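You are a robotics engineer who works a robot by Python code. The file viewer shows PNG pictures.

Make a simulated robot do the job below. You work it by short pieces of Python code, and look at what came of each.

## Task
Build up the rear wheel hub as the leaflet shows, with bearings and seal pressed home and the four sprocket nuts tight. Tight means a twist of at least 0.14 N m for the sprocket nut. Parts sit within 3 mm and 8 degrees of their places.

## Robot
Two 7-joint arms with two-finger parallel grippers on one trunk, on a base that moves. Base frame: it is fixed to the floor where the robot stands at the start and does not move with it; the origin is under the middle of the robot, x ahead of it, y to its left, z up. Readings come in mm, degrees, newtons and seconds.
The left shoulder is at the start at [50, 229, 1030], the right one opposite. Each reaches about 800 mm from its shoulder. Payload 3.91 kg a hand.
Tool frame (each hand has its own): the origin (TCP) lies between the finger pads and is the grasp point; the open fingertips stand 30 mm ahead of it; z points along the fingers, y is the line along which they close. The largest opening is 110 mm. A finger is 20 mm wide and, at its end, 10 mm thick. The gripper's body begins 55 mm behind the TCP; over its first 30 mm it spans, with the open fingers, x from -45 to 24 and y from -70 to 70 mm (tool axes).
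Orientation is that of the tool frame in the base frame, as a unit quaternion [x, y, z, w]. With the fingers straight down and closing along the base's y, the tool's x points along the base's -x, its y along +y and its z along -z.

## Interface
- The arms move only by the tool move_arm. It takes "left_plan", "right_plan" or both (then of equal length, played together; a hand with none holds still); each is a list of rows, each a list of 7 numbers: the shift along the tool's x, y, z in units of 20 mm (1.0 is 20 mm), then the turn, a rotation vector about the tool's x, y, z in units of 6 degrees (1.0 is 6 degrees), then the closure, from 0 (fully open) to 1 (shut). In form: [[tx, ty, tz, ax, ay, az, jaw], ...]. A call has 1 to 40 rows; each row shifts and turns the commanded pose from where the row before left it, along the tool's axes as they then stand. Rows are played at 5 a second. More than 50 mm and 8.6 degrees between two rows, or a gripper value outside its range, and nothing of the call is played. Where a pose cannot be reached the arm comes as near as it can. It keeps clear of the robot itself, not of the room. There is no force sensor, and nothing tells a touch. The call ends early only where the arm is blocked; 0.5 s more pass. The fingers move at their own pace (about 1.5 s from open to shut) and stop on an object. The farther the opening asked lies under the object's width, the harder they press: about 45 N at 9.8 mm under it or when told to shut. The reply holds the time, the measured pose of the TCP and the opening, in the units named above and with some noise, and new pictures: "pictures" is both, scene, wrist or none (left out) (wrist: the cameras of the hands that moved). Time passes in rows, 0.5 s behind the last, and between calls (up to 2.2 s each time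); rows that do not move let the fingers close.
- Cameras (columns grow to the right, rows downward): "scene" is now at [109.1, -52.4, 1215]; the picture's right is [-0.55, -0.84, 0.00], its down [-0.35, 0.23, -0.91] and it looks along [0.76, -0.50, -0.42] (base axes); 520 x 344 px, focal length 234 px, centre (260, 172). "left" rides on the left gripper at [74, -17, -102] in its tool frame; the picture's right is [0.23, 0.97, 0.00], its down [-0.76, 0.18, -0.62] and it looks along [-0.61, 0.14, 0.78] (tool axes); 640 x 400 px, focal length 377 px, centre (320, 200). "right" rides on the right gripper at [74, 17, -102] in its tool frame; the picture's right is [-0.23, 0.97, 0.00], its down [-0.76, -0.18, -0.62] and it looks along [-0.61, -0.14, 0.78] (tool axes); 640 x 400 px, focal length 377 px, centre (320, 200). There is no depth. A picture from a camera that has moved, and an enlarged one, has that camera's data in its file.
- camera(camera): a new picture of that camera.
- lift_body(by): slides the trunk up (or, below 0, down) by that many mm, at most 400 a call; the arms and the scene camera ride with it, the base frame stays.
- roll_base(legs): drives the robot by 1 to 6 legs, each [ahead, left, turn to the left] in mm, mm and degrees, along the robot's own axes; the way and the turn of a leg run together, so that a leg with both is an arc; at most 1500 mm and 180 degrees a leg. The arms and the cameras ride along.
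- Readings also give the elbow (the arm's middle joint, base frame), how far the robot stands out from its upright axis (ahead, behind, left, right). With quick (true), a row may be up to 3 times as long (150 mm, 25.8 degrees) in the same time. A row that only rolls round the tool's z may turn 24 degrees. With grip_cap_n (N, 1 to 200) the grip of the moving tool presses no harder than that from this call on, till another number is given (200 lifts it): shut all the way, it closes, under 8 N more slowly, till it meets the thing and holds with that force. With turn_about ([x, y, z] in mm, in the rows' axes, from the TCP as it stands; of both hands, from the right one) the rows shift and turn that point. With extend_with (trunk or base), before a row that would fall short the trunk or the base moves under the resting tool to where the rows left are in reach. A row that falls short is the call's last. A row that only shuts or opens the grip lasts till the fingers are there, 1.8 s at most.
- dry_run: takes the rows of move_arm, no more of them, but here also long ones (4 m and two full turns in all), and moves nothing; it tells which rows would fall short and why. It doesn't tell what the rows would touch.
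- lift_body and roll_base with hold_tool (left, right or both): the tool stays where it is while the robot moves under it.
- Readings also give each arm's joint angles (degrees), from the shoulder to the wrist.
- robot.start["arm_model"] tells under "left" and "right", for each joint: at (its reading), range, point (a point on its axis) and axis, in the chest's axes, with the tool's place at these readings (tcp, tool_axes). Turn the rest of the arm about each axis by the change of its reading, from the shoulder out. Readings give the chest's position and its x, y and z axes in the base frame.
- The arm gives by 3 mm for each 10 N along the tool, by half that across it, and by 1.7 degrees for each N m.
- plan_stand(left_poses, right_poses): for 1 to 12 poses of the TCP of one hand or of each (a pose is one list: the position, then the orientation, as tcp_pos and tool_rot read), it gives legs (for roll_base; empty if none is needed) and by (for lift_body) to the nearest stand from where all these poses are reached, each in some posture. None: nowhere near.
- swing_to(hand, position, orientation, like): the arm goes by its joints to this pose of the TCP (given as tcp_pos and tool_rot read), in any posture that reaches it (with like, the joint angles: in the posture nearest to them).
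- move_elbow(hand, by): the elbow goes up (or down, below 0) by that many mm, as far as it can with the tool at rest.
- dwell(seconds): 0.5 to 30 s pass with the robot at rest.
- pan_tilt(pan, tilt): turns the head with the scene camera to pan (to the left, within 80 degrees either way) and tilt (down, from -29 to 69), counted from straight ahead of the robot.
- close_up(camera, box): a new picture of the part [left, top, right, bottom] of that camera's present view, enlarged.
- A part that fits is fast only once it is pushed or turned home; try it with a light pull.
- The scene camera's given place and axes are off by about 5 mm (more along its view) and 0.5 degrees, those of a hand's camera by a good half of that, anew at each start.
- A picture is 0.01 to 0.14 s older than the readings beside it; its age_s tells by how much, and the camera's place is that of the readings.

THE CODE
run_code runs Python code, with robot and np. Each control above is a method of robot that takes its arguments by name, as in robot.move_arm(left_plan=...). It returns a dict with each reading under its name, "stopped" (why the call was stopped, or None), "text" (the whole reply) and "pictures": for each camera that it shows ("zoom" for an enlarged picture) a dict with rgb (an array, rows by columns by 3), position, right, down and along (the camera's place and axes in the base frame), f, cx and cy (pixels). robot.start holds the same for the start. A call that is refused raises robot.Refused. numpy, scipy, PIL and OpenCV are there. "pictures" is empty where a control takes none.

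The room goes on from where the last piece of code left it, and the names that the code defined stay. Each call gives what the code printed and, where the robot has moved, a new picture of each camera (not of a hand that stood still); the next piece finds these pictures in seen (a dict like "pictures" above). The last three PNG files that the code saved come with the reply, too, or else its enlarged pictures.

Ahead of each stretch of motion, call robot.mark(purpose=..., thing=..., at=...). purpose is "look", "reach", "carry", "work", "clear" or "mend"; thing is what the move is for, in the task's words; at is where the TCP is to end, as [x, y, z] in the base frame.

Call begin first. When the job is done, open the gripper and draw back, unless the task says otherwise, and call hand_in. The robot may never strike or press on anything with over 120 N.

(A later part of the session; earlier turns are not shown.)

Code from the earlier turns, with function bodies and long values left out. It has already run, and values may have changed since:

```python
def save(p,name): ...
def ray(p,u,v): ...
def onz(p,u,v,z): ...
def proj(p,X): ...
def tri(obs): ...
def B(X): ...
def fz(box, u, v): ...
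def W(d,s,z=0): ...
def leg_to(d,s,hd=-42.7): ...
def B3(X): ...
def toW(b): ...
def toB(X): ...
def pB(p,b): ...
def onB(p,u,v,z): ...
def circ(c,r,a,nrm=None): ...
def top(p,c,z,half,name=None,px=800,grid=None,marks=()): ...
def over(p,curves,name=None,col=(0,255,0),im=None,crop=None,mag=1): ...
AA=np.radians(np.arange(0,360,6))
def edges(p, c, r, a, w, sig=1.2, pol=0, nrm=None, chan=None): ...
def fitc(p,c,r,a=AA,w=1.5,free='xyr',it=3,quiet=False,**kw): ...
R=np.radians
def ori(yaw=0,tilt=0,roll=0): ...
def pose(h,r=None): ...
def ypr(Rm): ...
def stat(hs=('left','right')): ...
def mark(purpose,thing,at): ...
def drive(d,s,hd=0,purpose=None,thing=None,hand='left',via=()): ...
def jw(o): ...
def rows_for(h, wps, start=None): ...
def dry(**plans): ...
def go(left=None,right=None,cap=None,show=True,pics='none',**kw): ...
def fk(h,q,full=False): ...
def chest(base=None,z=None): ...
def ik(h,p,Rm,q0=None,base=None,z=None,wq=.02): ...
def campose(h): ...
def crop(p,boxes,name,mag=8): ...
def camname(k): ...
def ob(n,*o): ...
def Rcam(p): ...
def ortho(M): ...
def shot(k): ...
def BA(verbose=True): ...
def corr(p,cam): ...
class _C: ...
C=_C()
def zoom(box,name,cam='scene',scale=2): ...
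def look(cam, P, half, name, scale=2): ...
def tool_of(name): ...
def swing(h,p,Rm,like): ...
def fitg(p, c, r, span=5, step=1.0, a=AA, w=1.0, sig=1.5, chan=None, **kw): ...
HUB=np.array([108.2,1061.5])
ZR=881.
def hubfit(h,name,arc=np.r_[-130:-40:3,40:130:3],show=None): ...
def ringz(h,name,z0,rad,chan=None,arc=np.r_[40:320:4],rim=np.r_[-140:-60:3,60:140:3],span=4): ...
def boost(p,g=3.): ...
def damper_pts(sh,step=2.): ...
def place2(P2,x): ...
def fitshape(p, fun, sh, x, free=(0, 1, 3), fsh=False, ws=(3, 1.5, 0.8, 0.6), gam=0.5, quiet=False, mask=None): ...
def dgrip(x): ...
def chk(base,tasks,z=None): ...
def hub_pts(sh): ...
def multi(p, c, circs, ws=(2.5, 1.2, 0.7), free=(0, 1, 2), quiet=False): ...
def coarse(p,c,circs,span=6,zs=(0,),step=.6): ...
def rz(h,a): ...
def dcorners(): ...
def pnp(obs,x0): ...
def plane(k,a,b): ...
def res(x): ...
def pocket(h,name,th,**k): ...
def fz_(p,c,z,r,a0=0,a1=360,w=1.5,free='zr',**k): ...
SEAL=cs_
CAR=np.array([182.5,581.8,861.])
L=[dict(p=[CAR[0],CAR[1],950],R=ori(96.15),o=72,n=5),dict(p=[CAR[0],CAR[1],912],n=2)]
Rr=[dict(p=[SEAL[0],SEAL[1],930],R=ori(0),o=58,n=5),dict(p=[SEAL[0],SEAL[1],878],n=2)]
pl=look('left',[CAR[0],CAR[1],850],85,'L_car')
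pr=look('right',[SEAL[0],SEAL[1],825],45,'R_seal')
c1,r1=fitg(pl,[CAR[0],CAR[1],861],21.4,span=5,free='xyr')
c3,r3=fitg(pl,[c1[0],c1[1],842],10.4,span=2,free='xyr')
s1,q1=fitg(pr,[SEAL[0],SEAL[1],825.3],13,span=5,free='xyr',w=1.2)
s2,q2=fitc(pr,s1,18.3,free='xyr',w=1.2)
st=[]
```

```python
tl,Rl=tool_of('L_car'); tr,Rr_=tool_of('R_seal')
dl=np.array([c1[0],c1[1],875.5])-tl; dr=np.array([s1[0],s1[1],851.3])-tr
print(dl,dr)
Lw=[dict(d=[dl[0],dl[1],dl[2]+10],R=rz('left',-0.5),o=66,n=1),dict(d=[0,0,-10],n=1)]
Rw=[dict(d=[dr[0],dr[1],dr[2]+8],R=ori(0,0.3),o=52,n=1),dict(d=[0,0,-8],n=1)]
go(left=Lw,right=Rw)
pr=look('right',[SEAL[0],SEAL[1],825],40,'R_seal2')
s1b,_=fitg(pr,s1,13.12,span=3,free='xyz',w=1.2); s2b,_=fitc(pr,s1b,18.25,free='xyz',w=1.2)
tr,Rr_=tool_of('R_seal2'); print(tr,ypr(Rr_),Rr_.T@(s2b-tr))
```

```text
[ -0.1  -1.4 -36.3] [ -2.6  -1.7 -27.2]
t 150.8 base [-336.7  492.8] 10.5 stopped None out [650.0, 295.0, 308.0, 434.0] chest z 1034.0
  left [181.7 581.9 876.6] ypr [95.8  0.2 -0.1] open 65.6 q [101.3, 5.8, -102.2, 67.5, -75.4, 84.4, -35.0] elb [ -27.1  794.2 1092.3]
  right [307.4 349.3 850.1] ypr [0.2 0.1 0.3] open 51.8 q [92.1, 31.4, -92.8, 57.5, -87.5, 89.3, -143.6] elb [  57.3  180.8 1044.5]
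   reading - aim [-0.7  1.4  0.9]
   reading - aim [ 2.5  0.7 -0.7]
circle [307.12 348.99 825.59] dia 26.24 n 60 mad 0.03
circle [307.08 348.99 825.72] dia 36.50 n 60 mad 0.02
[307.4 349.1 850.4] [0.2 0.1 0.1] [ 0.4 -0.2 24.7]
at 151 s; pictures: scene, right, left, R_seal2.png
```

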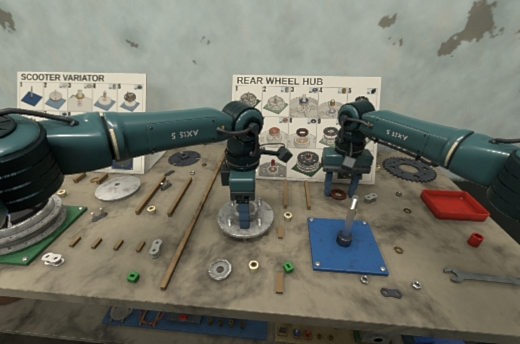

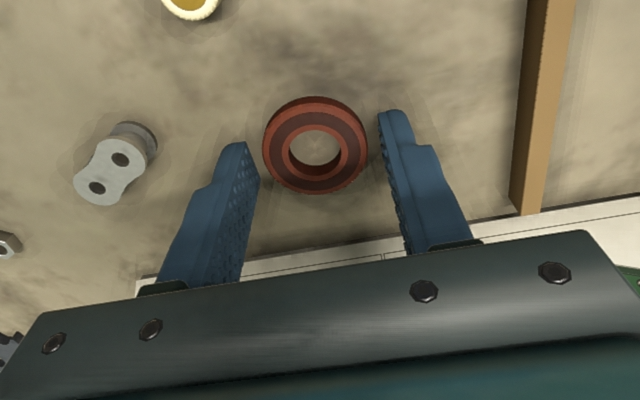

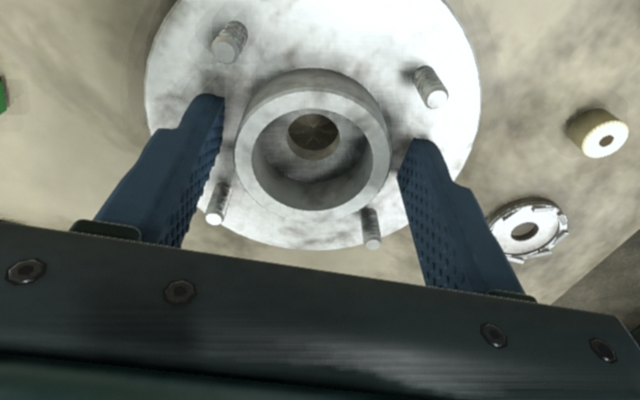

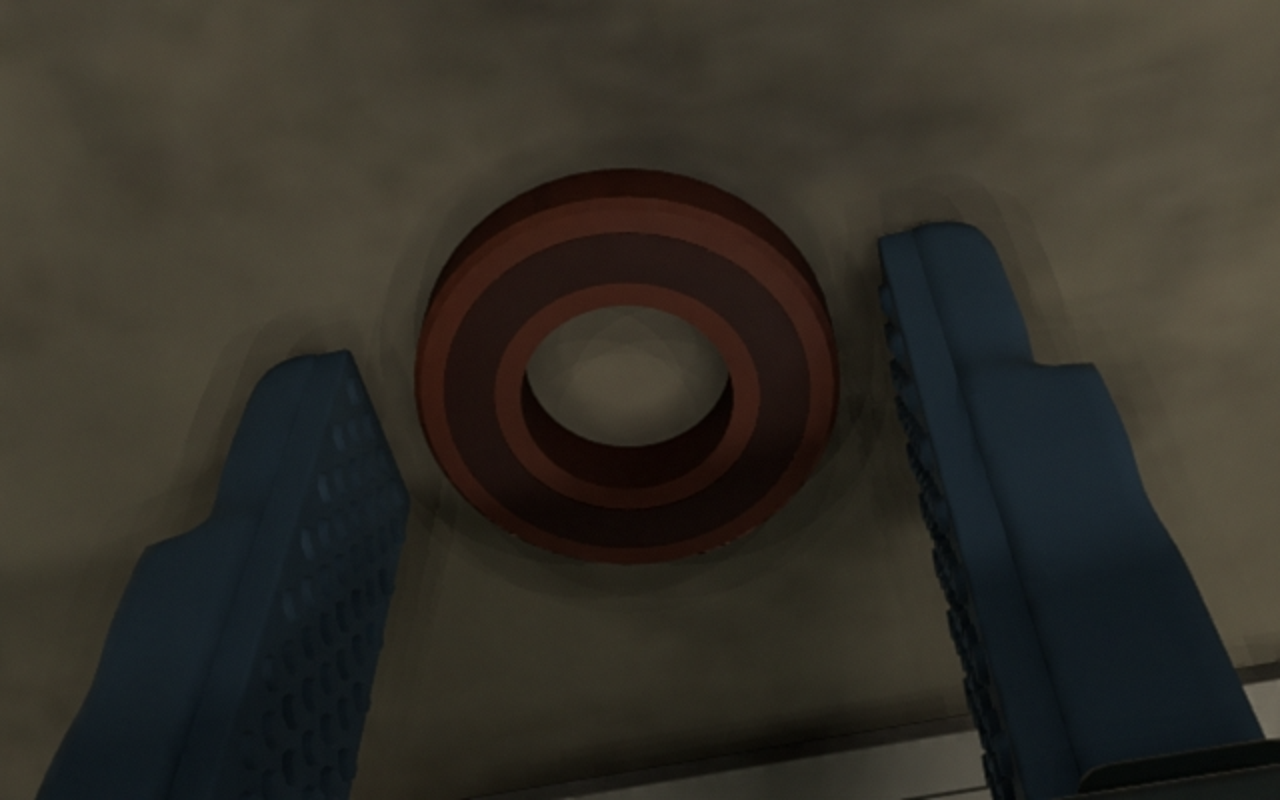

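```python
go(left=[dict(o=0,n=1),dict(n=3)],right=[dict(d=[0,0,1.2],n=1),dict(o=0,n=3)],cap=40)
pr=look('right',[SEAL[0],SEAL[1],825],40,'R_seal3')
s1b,_=fitg(pr,s1,13.12,span=3,free='xyz',w=1.2); s2b,_=fitc(pr,s1b,18.25,free='xyz',w=1.2)
tr,Rr_=tool_of('R_seal3'); print(tr,ypr(Rr_),Rr_.T@(s2b-tr))
```

```text
t 152.0 base [-336.7  492.8] 10.5 stopped None out [649.0, 295.0, 308.0, 435.0] chest z 1034.0
  left [181.7 581.8 876.6] ypr [95.8  0.3 -0.3] open 55.5 q [101.3, 5.7, -102.2, 67.5, -75.4, 84.4, -35.0] elb [ -28.4  795.5 1090.8]
  right [305.6 348.7 850.8] ypr [0.2 0.1 0.3] open 40.7 q [92.2, 31.6, -92.8, 58.0, -87.4, 89.4, -143.3] elb [  53.2  185.8 1043.6]
   reading - aim [-0.7  1.3  0.9]
   reading - aim [ 0.7  0.2 -1.2]
circle [307.26 349.82 825.43] dia 26.24 n 60 mad 0.03
circle [307.18 349.86 825.62] dia 36.50 n 60 mad 0.03
[306.5 350.3 851.5] [0.2 0.  0. ] [-0.6 -0.4 25.9]
at 152 s; pictures: scene, right, left, R_seal3.png
```

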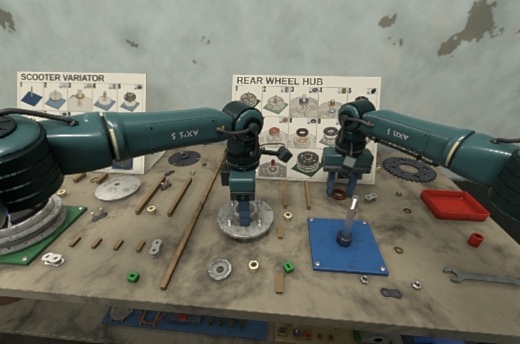

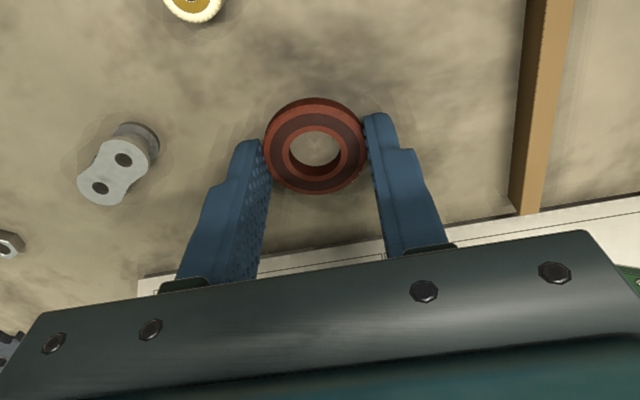

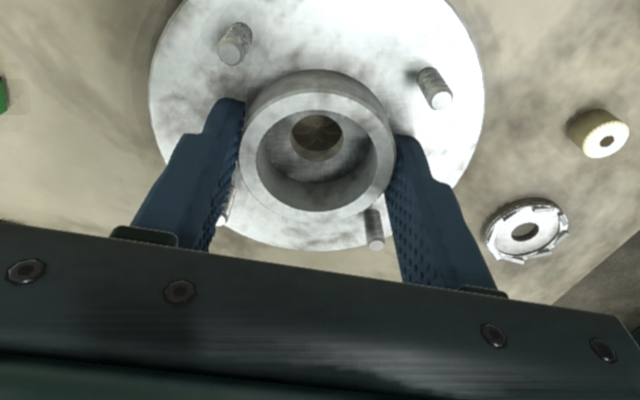

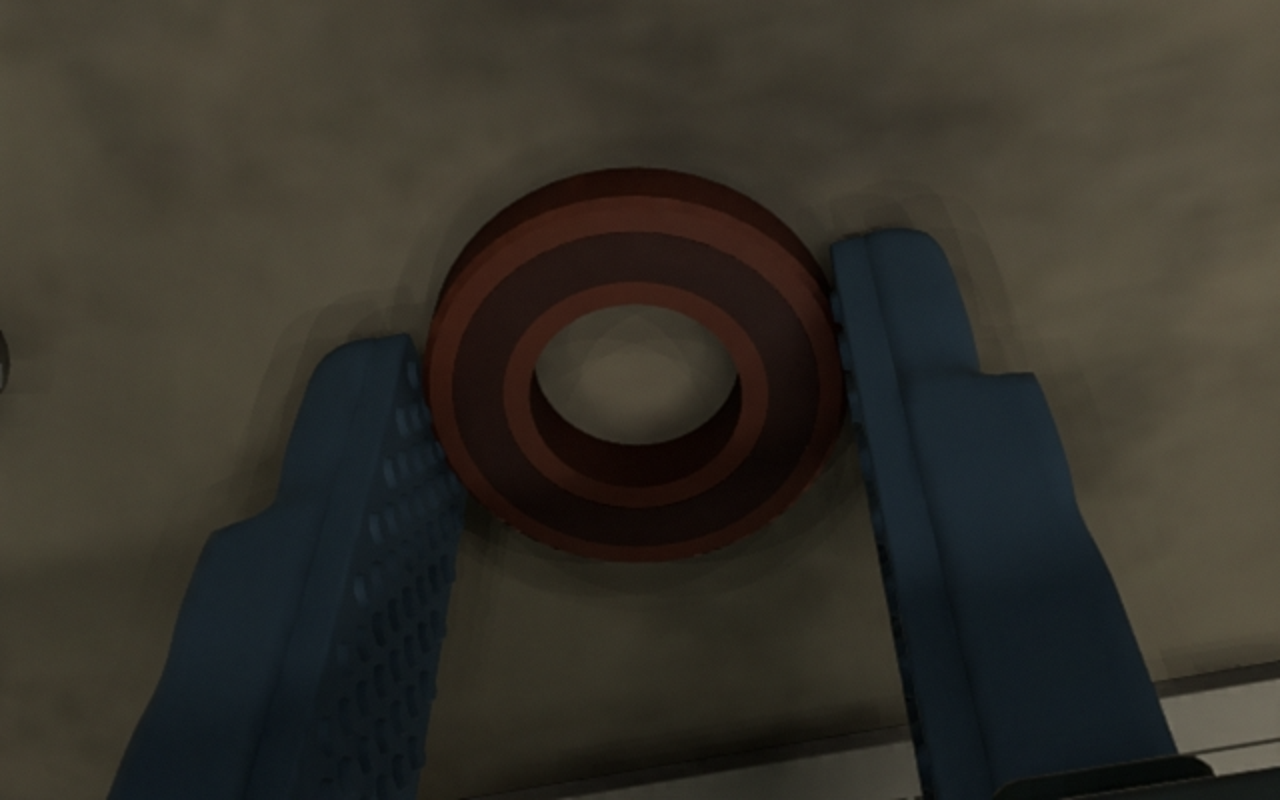

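```python
mark('carry','sprocket carrier',[101,687,1022])
go(left=[dict(d=[0,0,20],n=1),dict(d=[-5,5,70],n=2),dict(p=[101,687,1022],R=rz('left',4.9),n=4)],
   right=[dict(d=[0,0,20],n=1),dict(d=[-8,0,75],n=2),dict(p=[170,400,1015],R=ori(10.5),n=4)])
pl=zoom([100,0,540,275],'L_hold','left'); pr=zoom([220,70,420,195],'R_hold','right')
```

```text
t 153.9 base [-336.7  492.8] 10.5 stopped None out [527.0, 295.0, 422.0, 467.0] chest z 1034.0
  left [ 101.6  686.2 1026.6] ypr [100.6  -0.2  -0.3] open 55.5 q [117.7, 28.3, -95.3, 88.1, -66.1, 98.5, -29.4] elb [-102.9  901.3 1164.7]
  right [ 170.6  398.  1017.2] ypr [10.3 -0.3 -0.2] open 40.7 q [111.9, 38.1, -89.8, 88.7, -72.7, 104.3, -127.0] elb [  23.9  147.4 1128.8]
   reading - aim [ 0.6 -0.8  4.6]
   reading - aim [ 0.6 -2.   2.2]
at 154 s; pictures: scene, right, left, L_hold.png, R_hold.png
```

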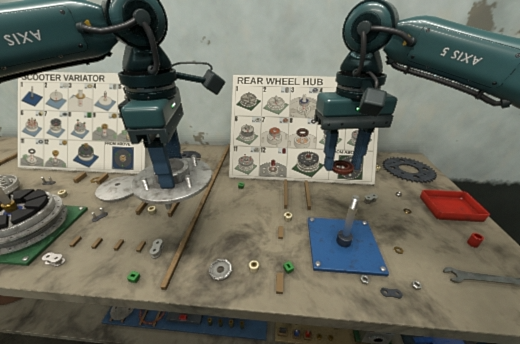

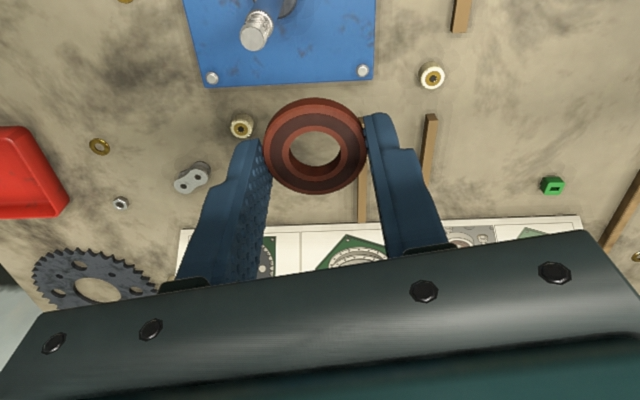

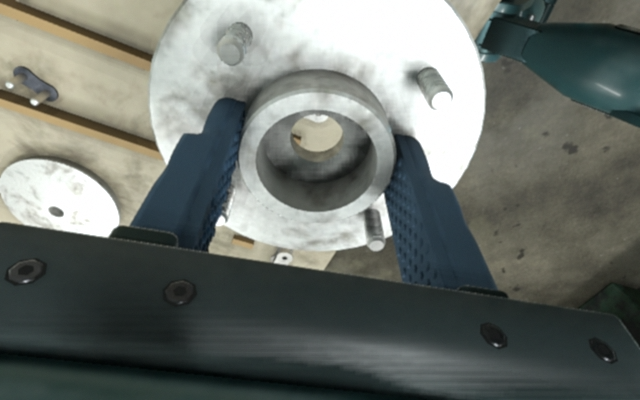

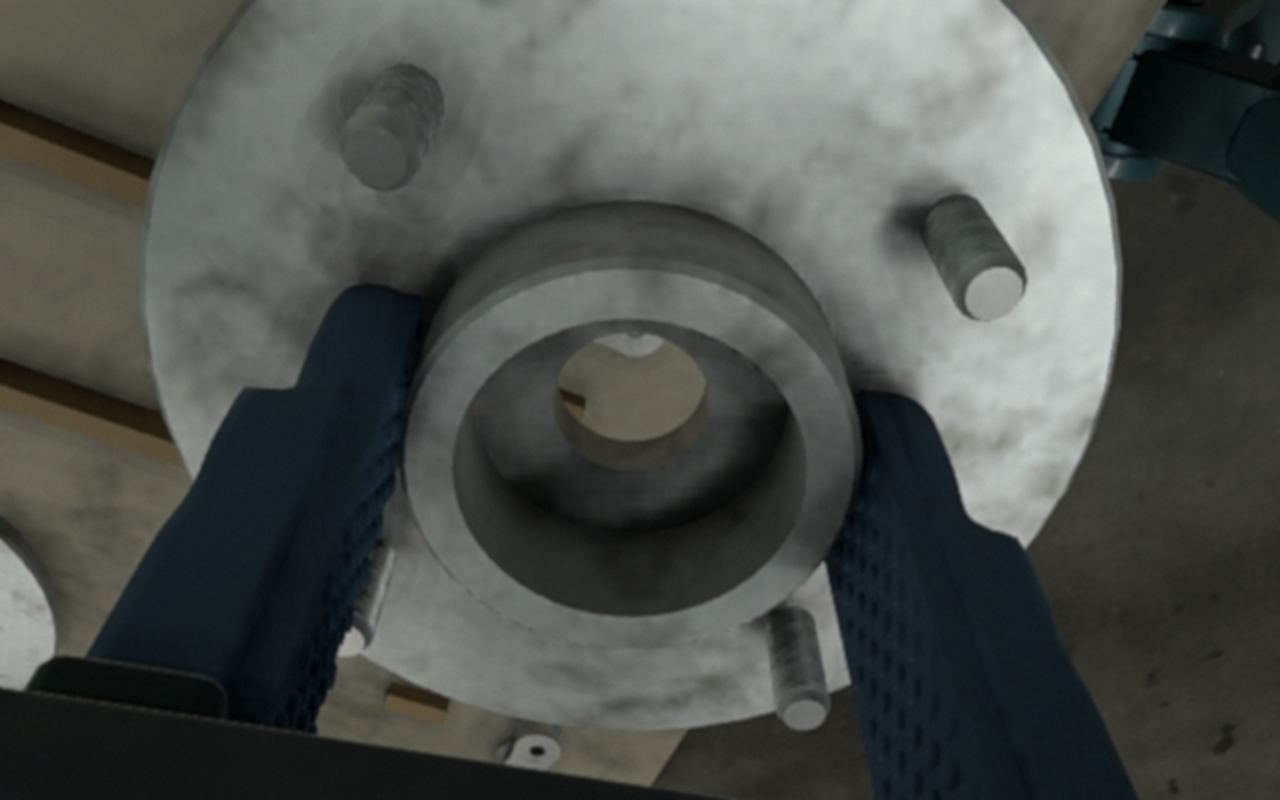

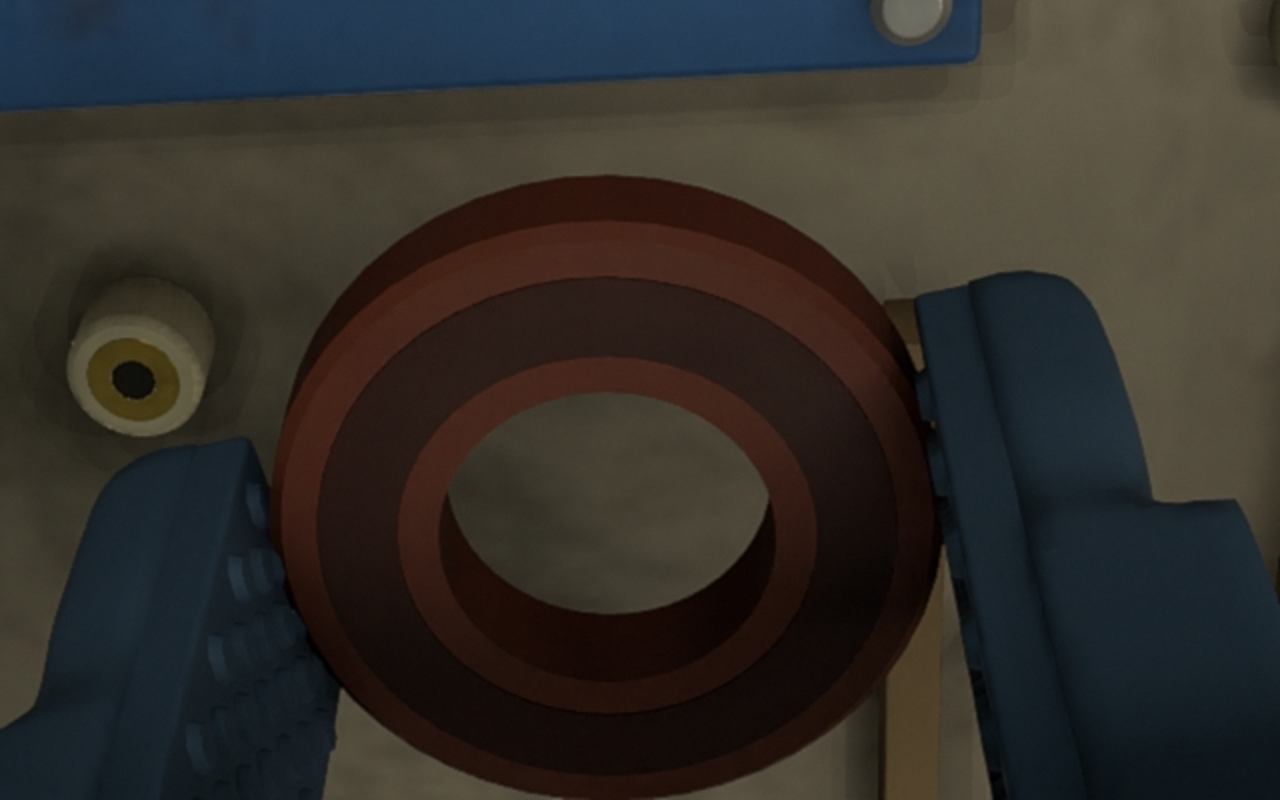

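```python
t,Rt=tool_of('L_hold')
cb,_=fitg(pl,[t[0],t[1],t[2]-14.5],21.4,span=3,free='xyz')
ch,_=fitg(pl,cb-[0,0,19],10.4,span=2,free='xyr')
print('boss in tool',Rt.T@(cb-t),'hole',Rt.T@(ch-t),ypr(Rt))
yw=ypr(Rt)[0]
for k in range(4):
    a=R(45+yw+90*k); c=np.array([cb[0]+46*np.cos(a),cb[1]+46*np.sin(a),cb[2]+1.7])
    try:
        cc,rr=fitg(pl,c,3,span=2,step=.5,free='xyr',w=.8)
        print(k,np.linalg.norm(cc[:2]-cb[:2]),(np.degrees(np.arctan2(cc[1]-cb[1],cc[0]-cb[0]))-yw)%90-45)
    except Exception as e: print(k,e)
CAR_T=Rt.T@(cb-t)
ps=look('scene',[465,100,822],55,'S_spr'); pq=look('right',[465,100,822],60,'R_spr')
pv=look('scene',[t[0],t[1],t[2]-35],60,'S_carhold')
```

```text
circle [  99.41  686.61 1012.49] dia 42.80 n 59 mad 0.03
circle [ 99.43 686.55 993.49] dia 21.12 n 47 mad 0.04
boss in tool [-0.6 -0.1 13.1] hole [-0.6 -0.1 32.1] [100.7  -0.   -0.2]
circle [  61.42  711.87 1014.19] dia 6.06 n 60 mad 0.05
0 45.61955480760338 0.6887540788196986
circle [  73.96  648.08 1014.19] dia 6.00 n 55 mad 0.03
1 46.1688255838338 0.8744250477905666
circle [ 137.75  660.68 1014.19] dia 6.08 n 54 mad 0.06
2 46.29069130936776 0.25418419267995773
circle [ 123.61  723.9  1014.19] dia 4.80 n 29 mad 0.22
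3 44.45301116831539 1.3364850431150117
at 154 s; pictures: S_spr.png, R_spr.png, S_carhold.png
```

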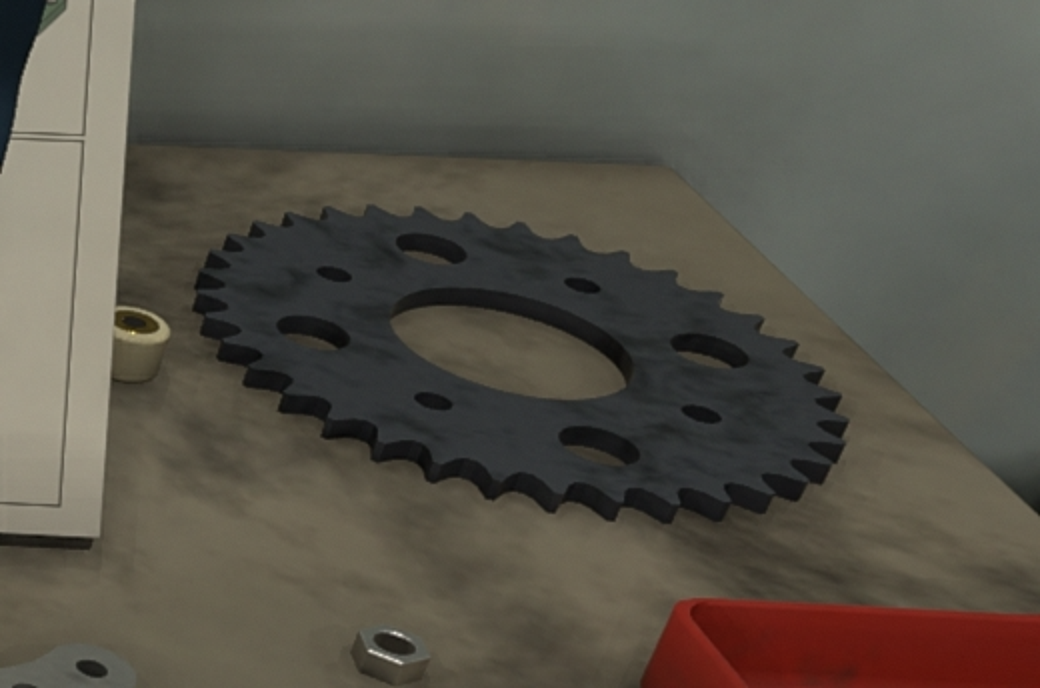

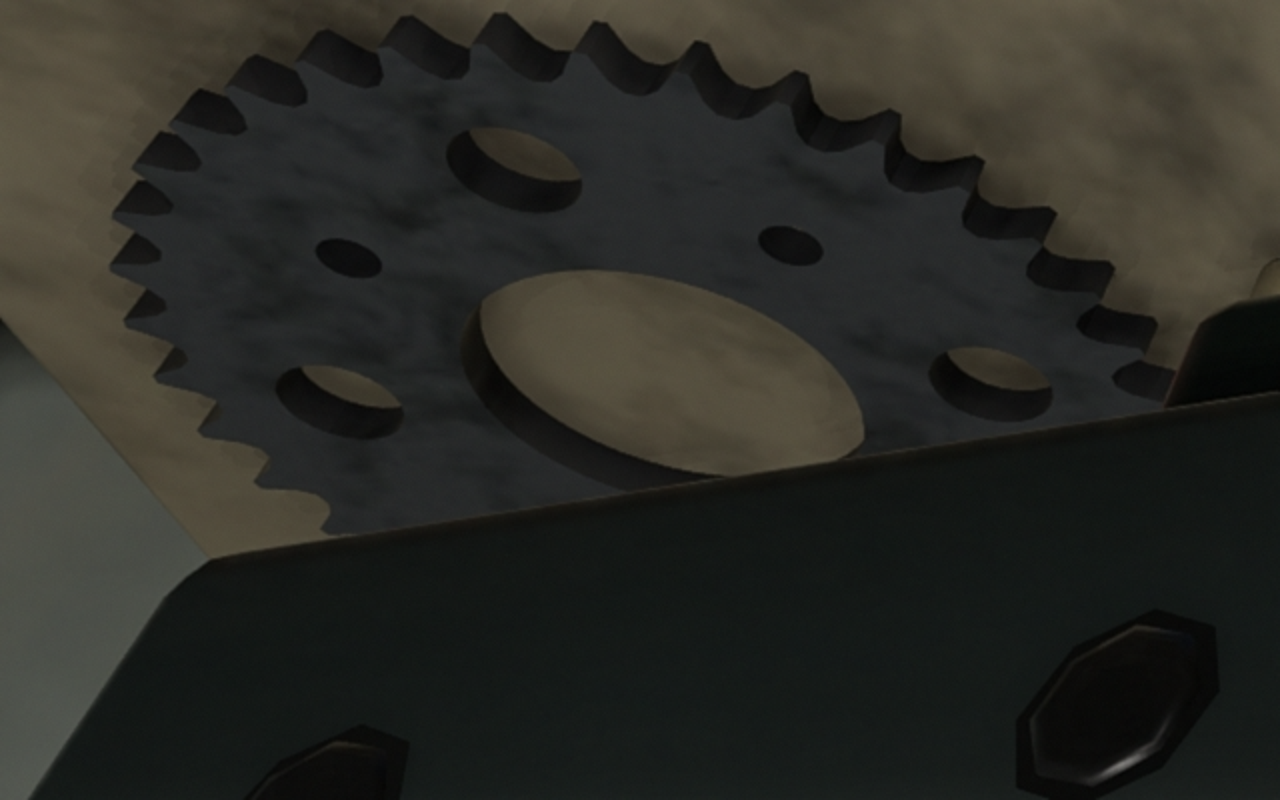

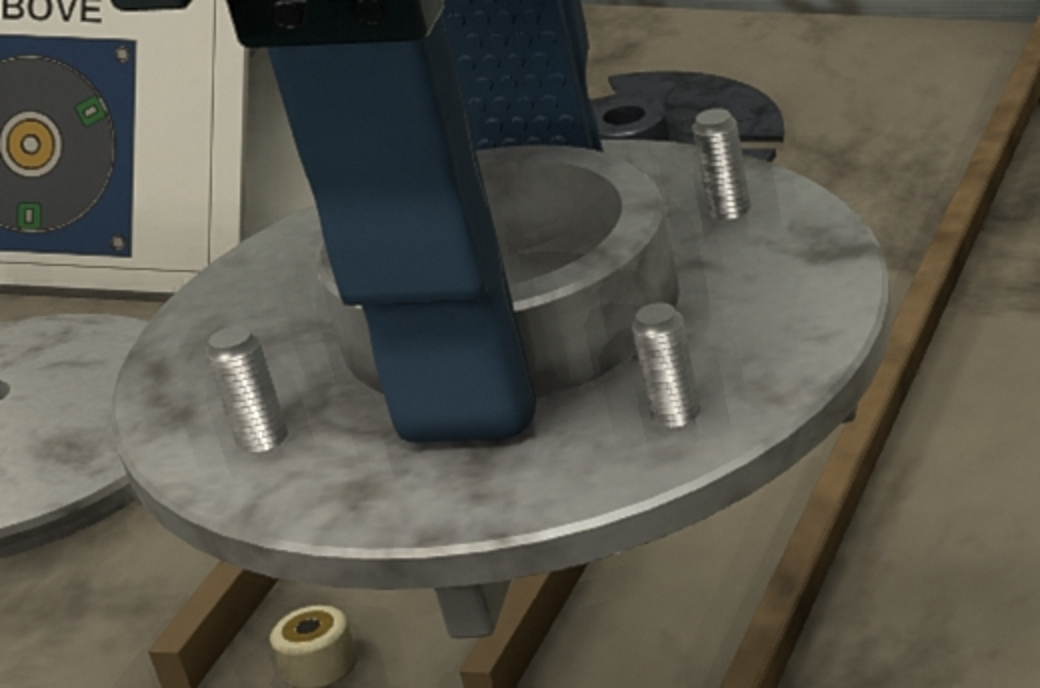

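```python
drive(-358,950,0,'carry','sprocket carrier','left')
ps=look('scene',[HUB[0],HUB[1],920],110,'S_hub6')
pl=zoom([0,0,640,400],'L_hub6','left')
```

```text
t 158.4 base [-356.3  952.8] 0.4 stopped None out [527.0, 295.0, 421.0, 467.0] chest z 1033.8
  left [ 104.7 1065.5 1026.2] ypr [90.6  0.  -0.3] open 55.5 q [117.6, 28.2, -95.3, 88.0, -66.1, 98.5, -29.4] elb [ -54.  1313.4 1161.9]
  right [ 123.2  769.  1016.2] ypr [ 0.2 -0.3 -0.2] open 40.7 q [111.8, 38.1, -89.7, 88.6, -72.8, 104.3, -127.1] elb [ -64.9  550.5 1128.6]
at 158 s; pictures: scene, right, left, S_hub6.png, L_hub6.png
```

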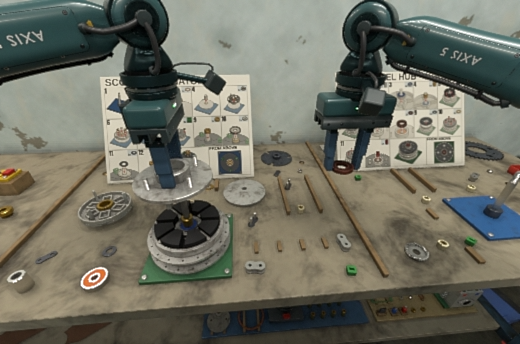

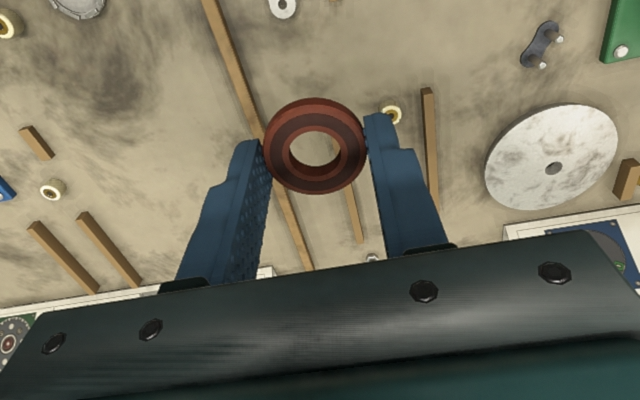

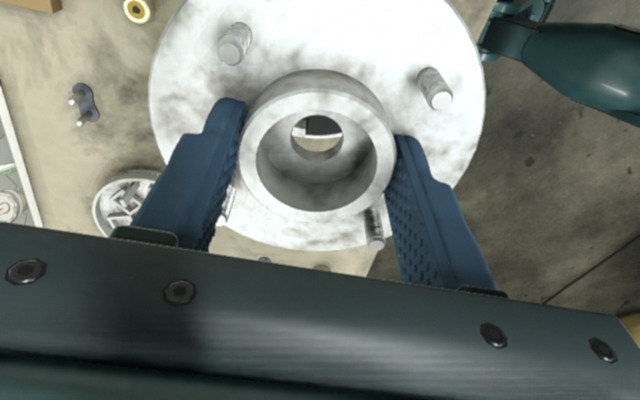

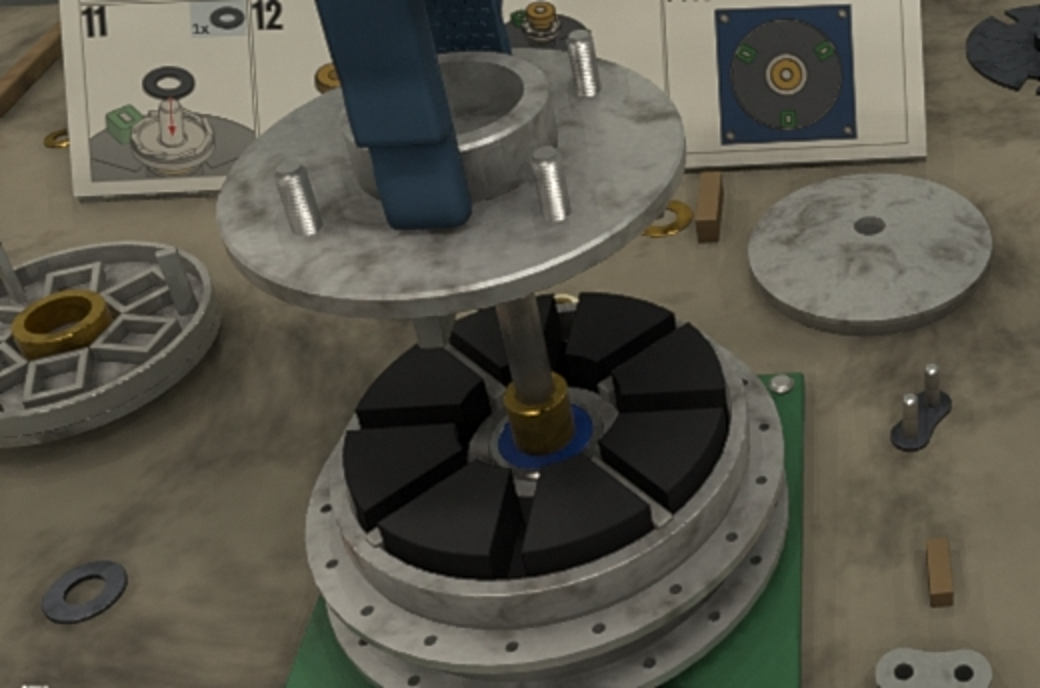

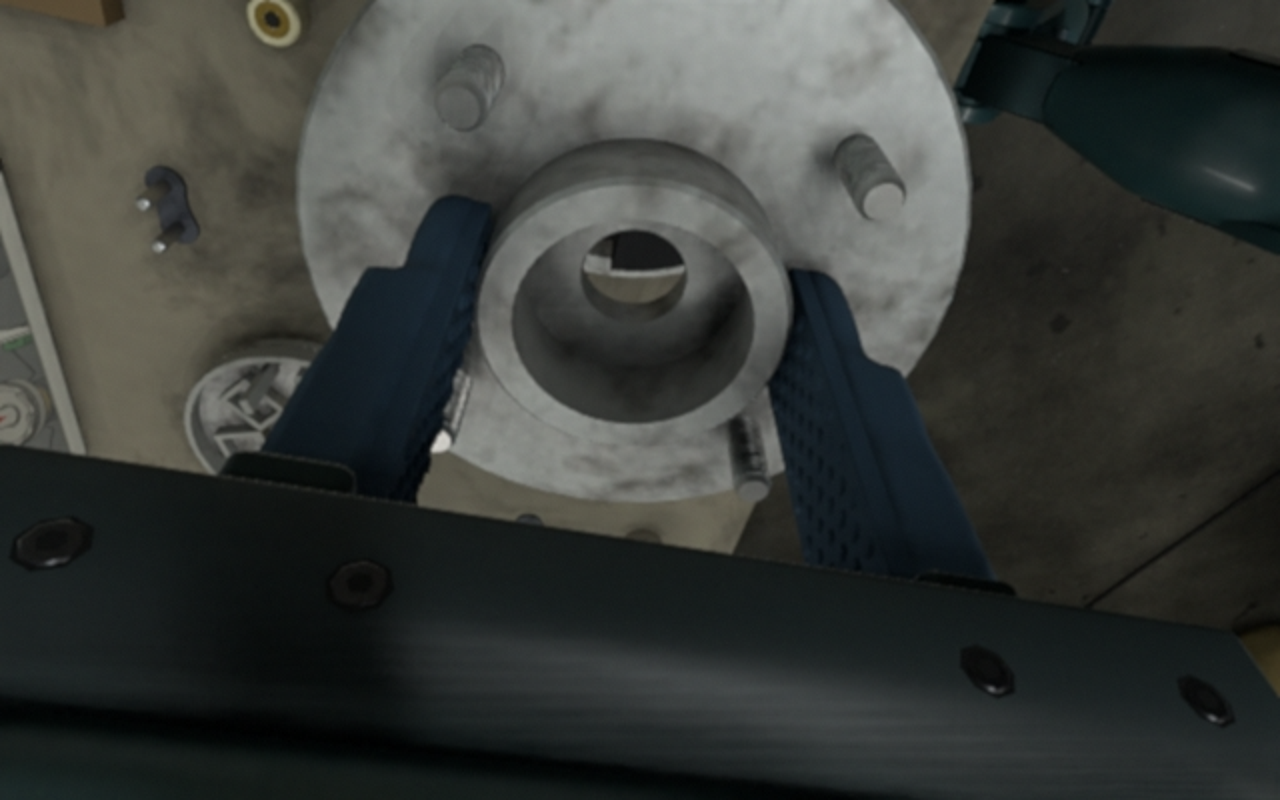

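```python
t,Rt=tool_of('L_hub6'); print(t,ypr(Rt))
cb=t+Rt@CAR_T
# disc radius
cd,rd=fitg(ps,cb-[0,0,19],63,span=4,a=R(np.r_[100:260:3]),free='xyr')
cbb,_=fitg(ps,cb,21.4,span=4,a=R(np.r_[-130:-10:4]),free='xy')
hb,rb=fitg(ps,[HUB[0],HUB[1],ZR],67.1,span=4,a=R(np.r_[110:290:3]),free='xy')
over(ps,[circ(cd,rd,AA),circ(cb,21.4,AA),circ(hb,67.1,AA),circ([HUB[0],HUB[1],ZR+18.3],10,AA),circ([HUB[0],HUB[1],ZR],67.1,AA)[::3]],'o1')
```

```text
[ 103.7 1066.2 1025.3] [90.6 -0.1 -0.2]
circle [ 105.38 1065.52  993.16] dia 127.93 n 52 mad 0.07
circle [ 107.73 1066.2  1012.16] dia 42.80 n 29 mad 0.06
circle [ 108.2  1059.95  881.  ] dia 134.20 n 57 mad 0.12
at 158 s; pictures: o1.png
```

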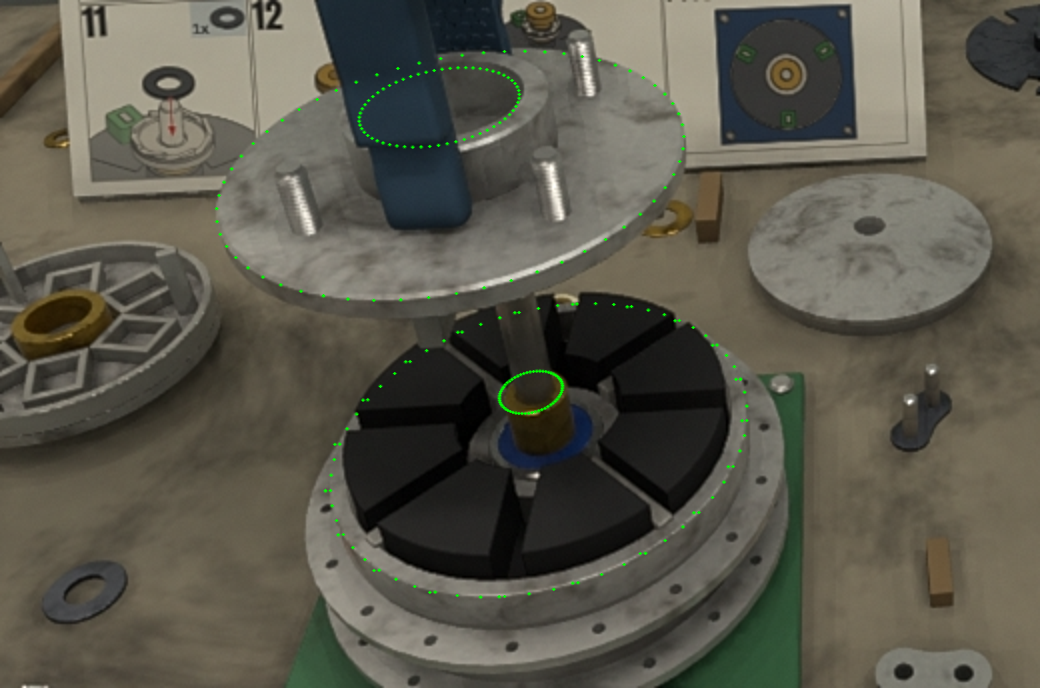

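```python
mark('carry','sprocket carrier',[HUB[0],HUB[1],932])
go(left=[dict(d=[1.8,-5.7,-39],R=ori(89.8),n=2)])
pl=zoom([240,75,400,175],'L_a','left')
t,Rt=tool_of('L_a'); print(t,ypr(Rt))
ps=look('scene',[HUB[0],HUB[1],915],85,'S_a')
```

```text
t 159.2 base [-356.2  953. ] 0.4 stopped None out [527.0, 295.0, 423.0, 467.0] chest z 1033.8
  left [ 107.1 1060.8  986.6] ypr [89.7  0.1 -0. ] open 55.5 q [114.0, 28.5, -96.7, 91.1, -69.0, 94.5, -28.5] elb [ -51.3 1313.8 1145.6]
   reading - aim [ 0.6  1.  -0.6]
[ 104.8 1060.9  985.7] [89.7  0.   0. ]
at 159 s; pictures: scene, left, L_a.png, S_a.png
```

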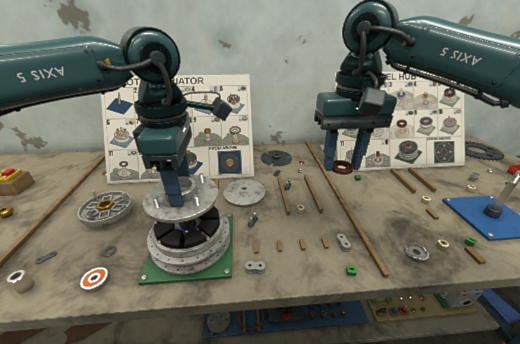

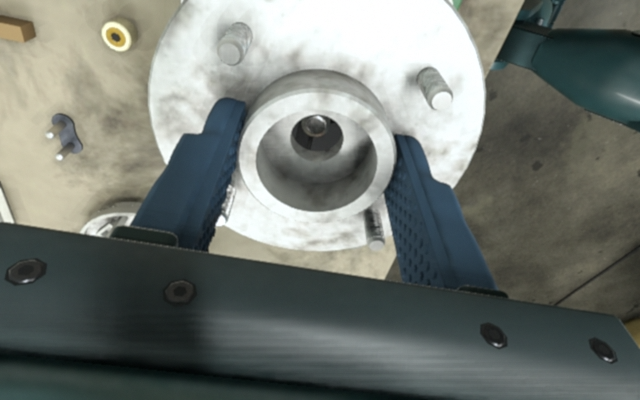

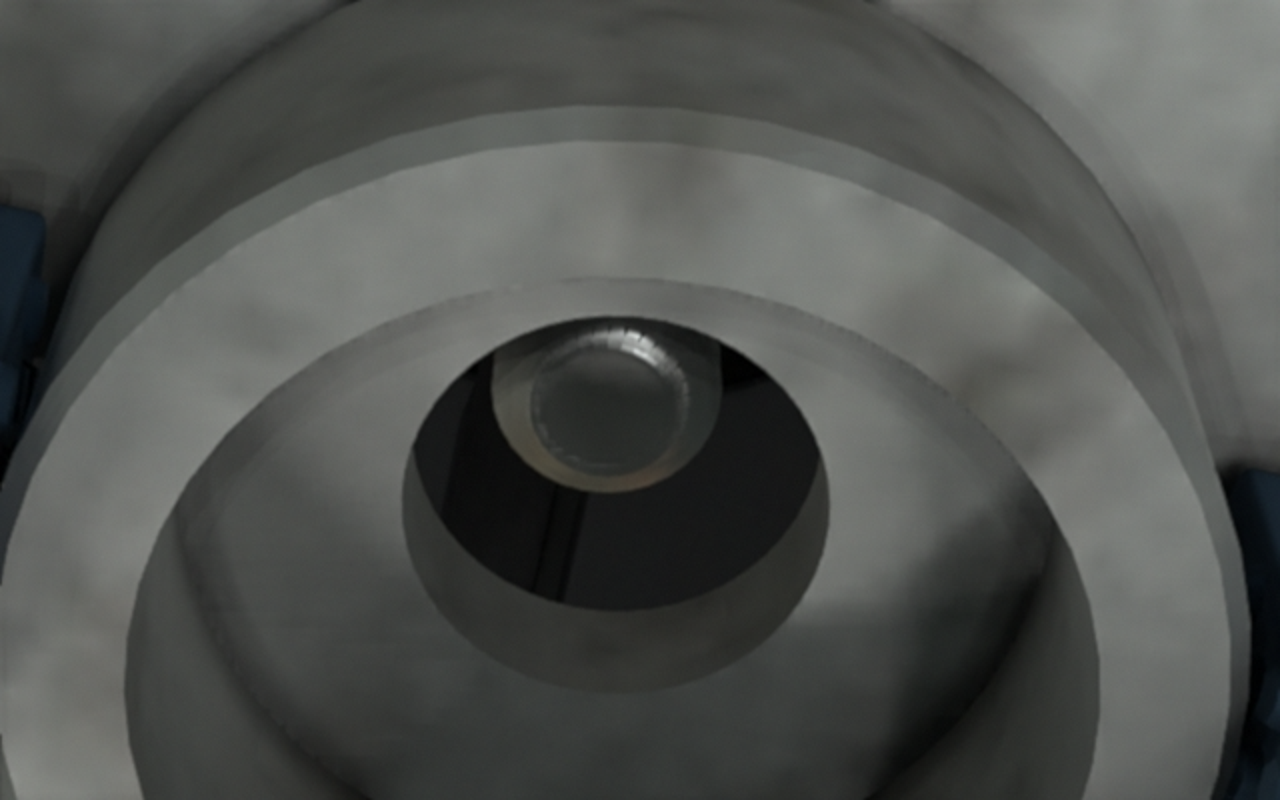

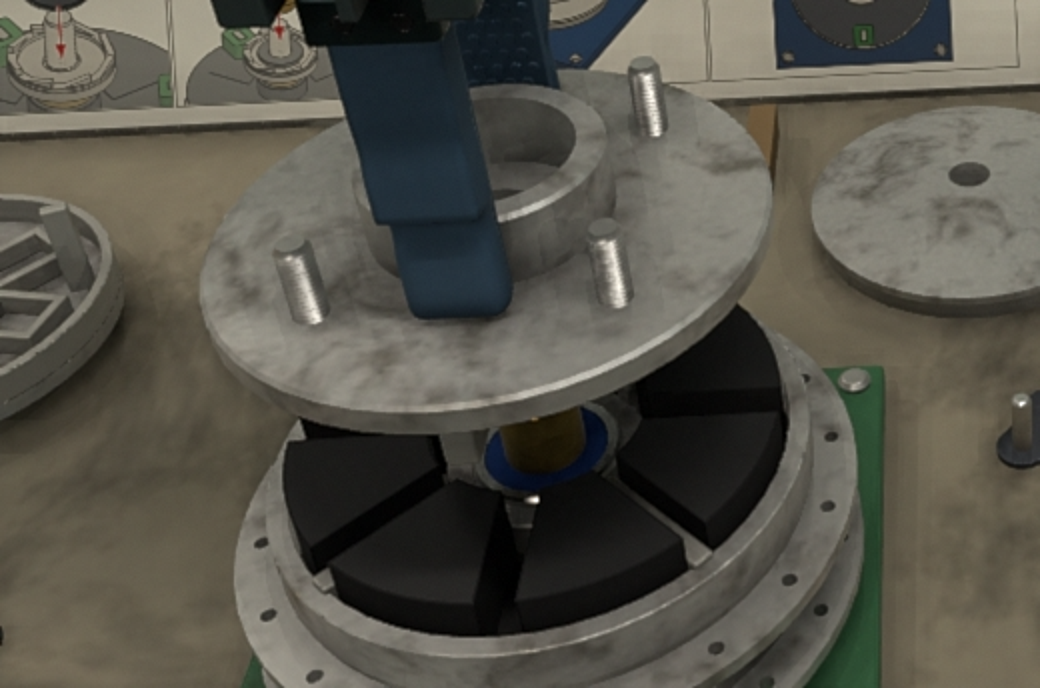

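```python
cb=t+Rt@CAR_T
ch,rh=fitg(pl,cb-[0,0,19],10.4,span=2,free='xyr')
cbot,_=fitc(pl,ch-[0,0,7],rh,a=R(np.arange(30,150,4)),free='z',w=1.5)
ax,ra=fitg(pl,[ch[0],ch[1],941],6,span=3,a=R(np.arange(10,170,4)),free='xy',w=.8)
ax2,ra2=fitg(pl,[ax[0],ax[1],943],3.9,span=1.5,step=.5,free='xy',w=.6)
over(pl,[circ(ch,rh,AA),circ(cbot,rh,AA),circ(ax,6,AA),circ(ax2,3.9,AA)],'o1')
print(ax-ch)
```

```text
circle [ 104.8  1061.55  953.57] dia 21.00 n 43 mad 0.01
circle [ 104.8  1061.55  945.52] dia 21.00 n 30 mad 0.04
circle [ 105.34 1061.57  941.  ] dia 12.00 n 40 mad 0.01
circle [ 105.14 1060.93  943.  ] dia 7.80 n 53 mad 0.06
[  0.5   0.  -12.6]
at 159 s; pictures: o1.png
```

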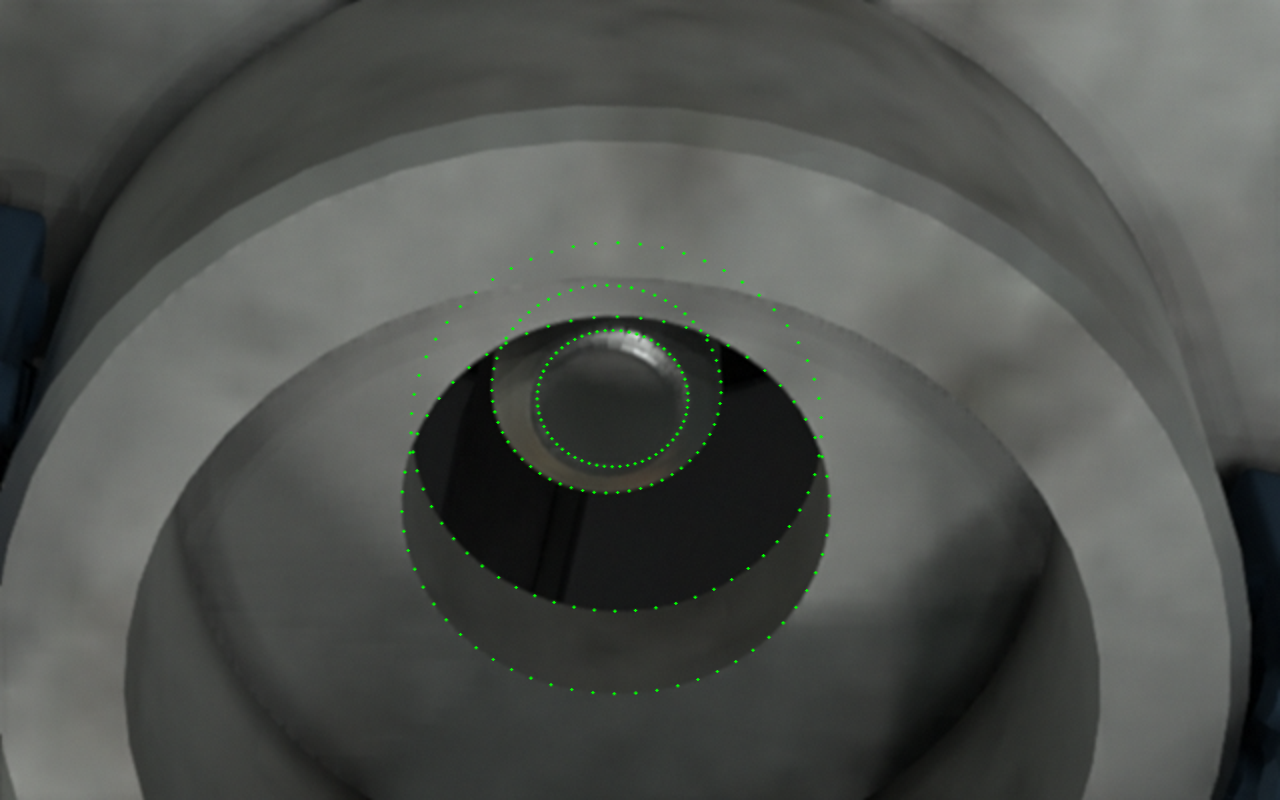

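```python
go(left=[dict(d=[.5,0,-35.5],n=3)])
pl=zoom([240,85,400,185],'L_a','left')
t,Rt=tool_of('L_a'); print(t,ypr(Rt))
cb=t+Rt@CAR_T
cb2,_=fitg(pl,cb,21.4,span=2,a=R(np.arange(170,370,4)),free='xy')
ax,ra=fitg(pl,[cb[0],cb[1],941],6,span=3,a=R(np.arange(10,170,4)),free='xy',w=.8)
over(pl,[circ(cb2,21.4,AA),circ(ax,6,AA),circ(cb2-[0,0,19],10.5,AA)],'o1')
print(ax-cb2)
ps=look('scene',[HUB[0],HUB[1],900],70,'S_a')
```

```text
t 160.2 base [-356.2  953. ] 0.4 stopped None out [527.0, 295.0, 428.0, 467.0] chest z 1033.8
  left [ 107.8 1061.5  951.7] ypr [89.7  0.1 -0. ] open 55.5 q [110.7, 29.4, -98.2, 93.7, -72.1, 91.0, -27.5] elb [ -44.1 1319.3 1128.4]
   reading - aim [0.8 1.8 0. ]
[ 106.2 1060.2  951.3] [89.7 -0.  -0.2]
circle [ 106.34 1060.71  938.21] dia 42.80 n 43 mad 0.01
circle [ 106.46 1059.17  941.  ] dia 12.00 n 28 mad 0.15
[ 0.1 -1.5  2.8]
at 160 s; pictures: scene, left, L_a.png, o1.png, S_a.png
```

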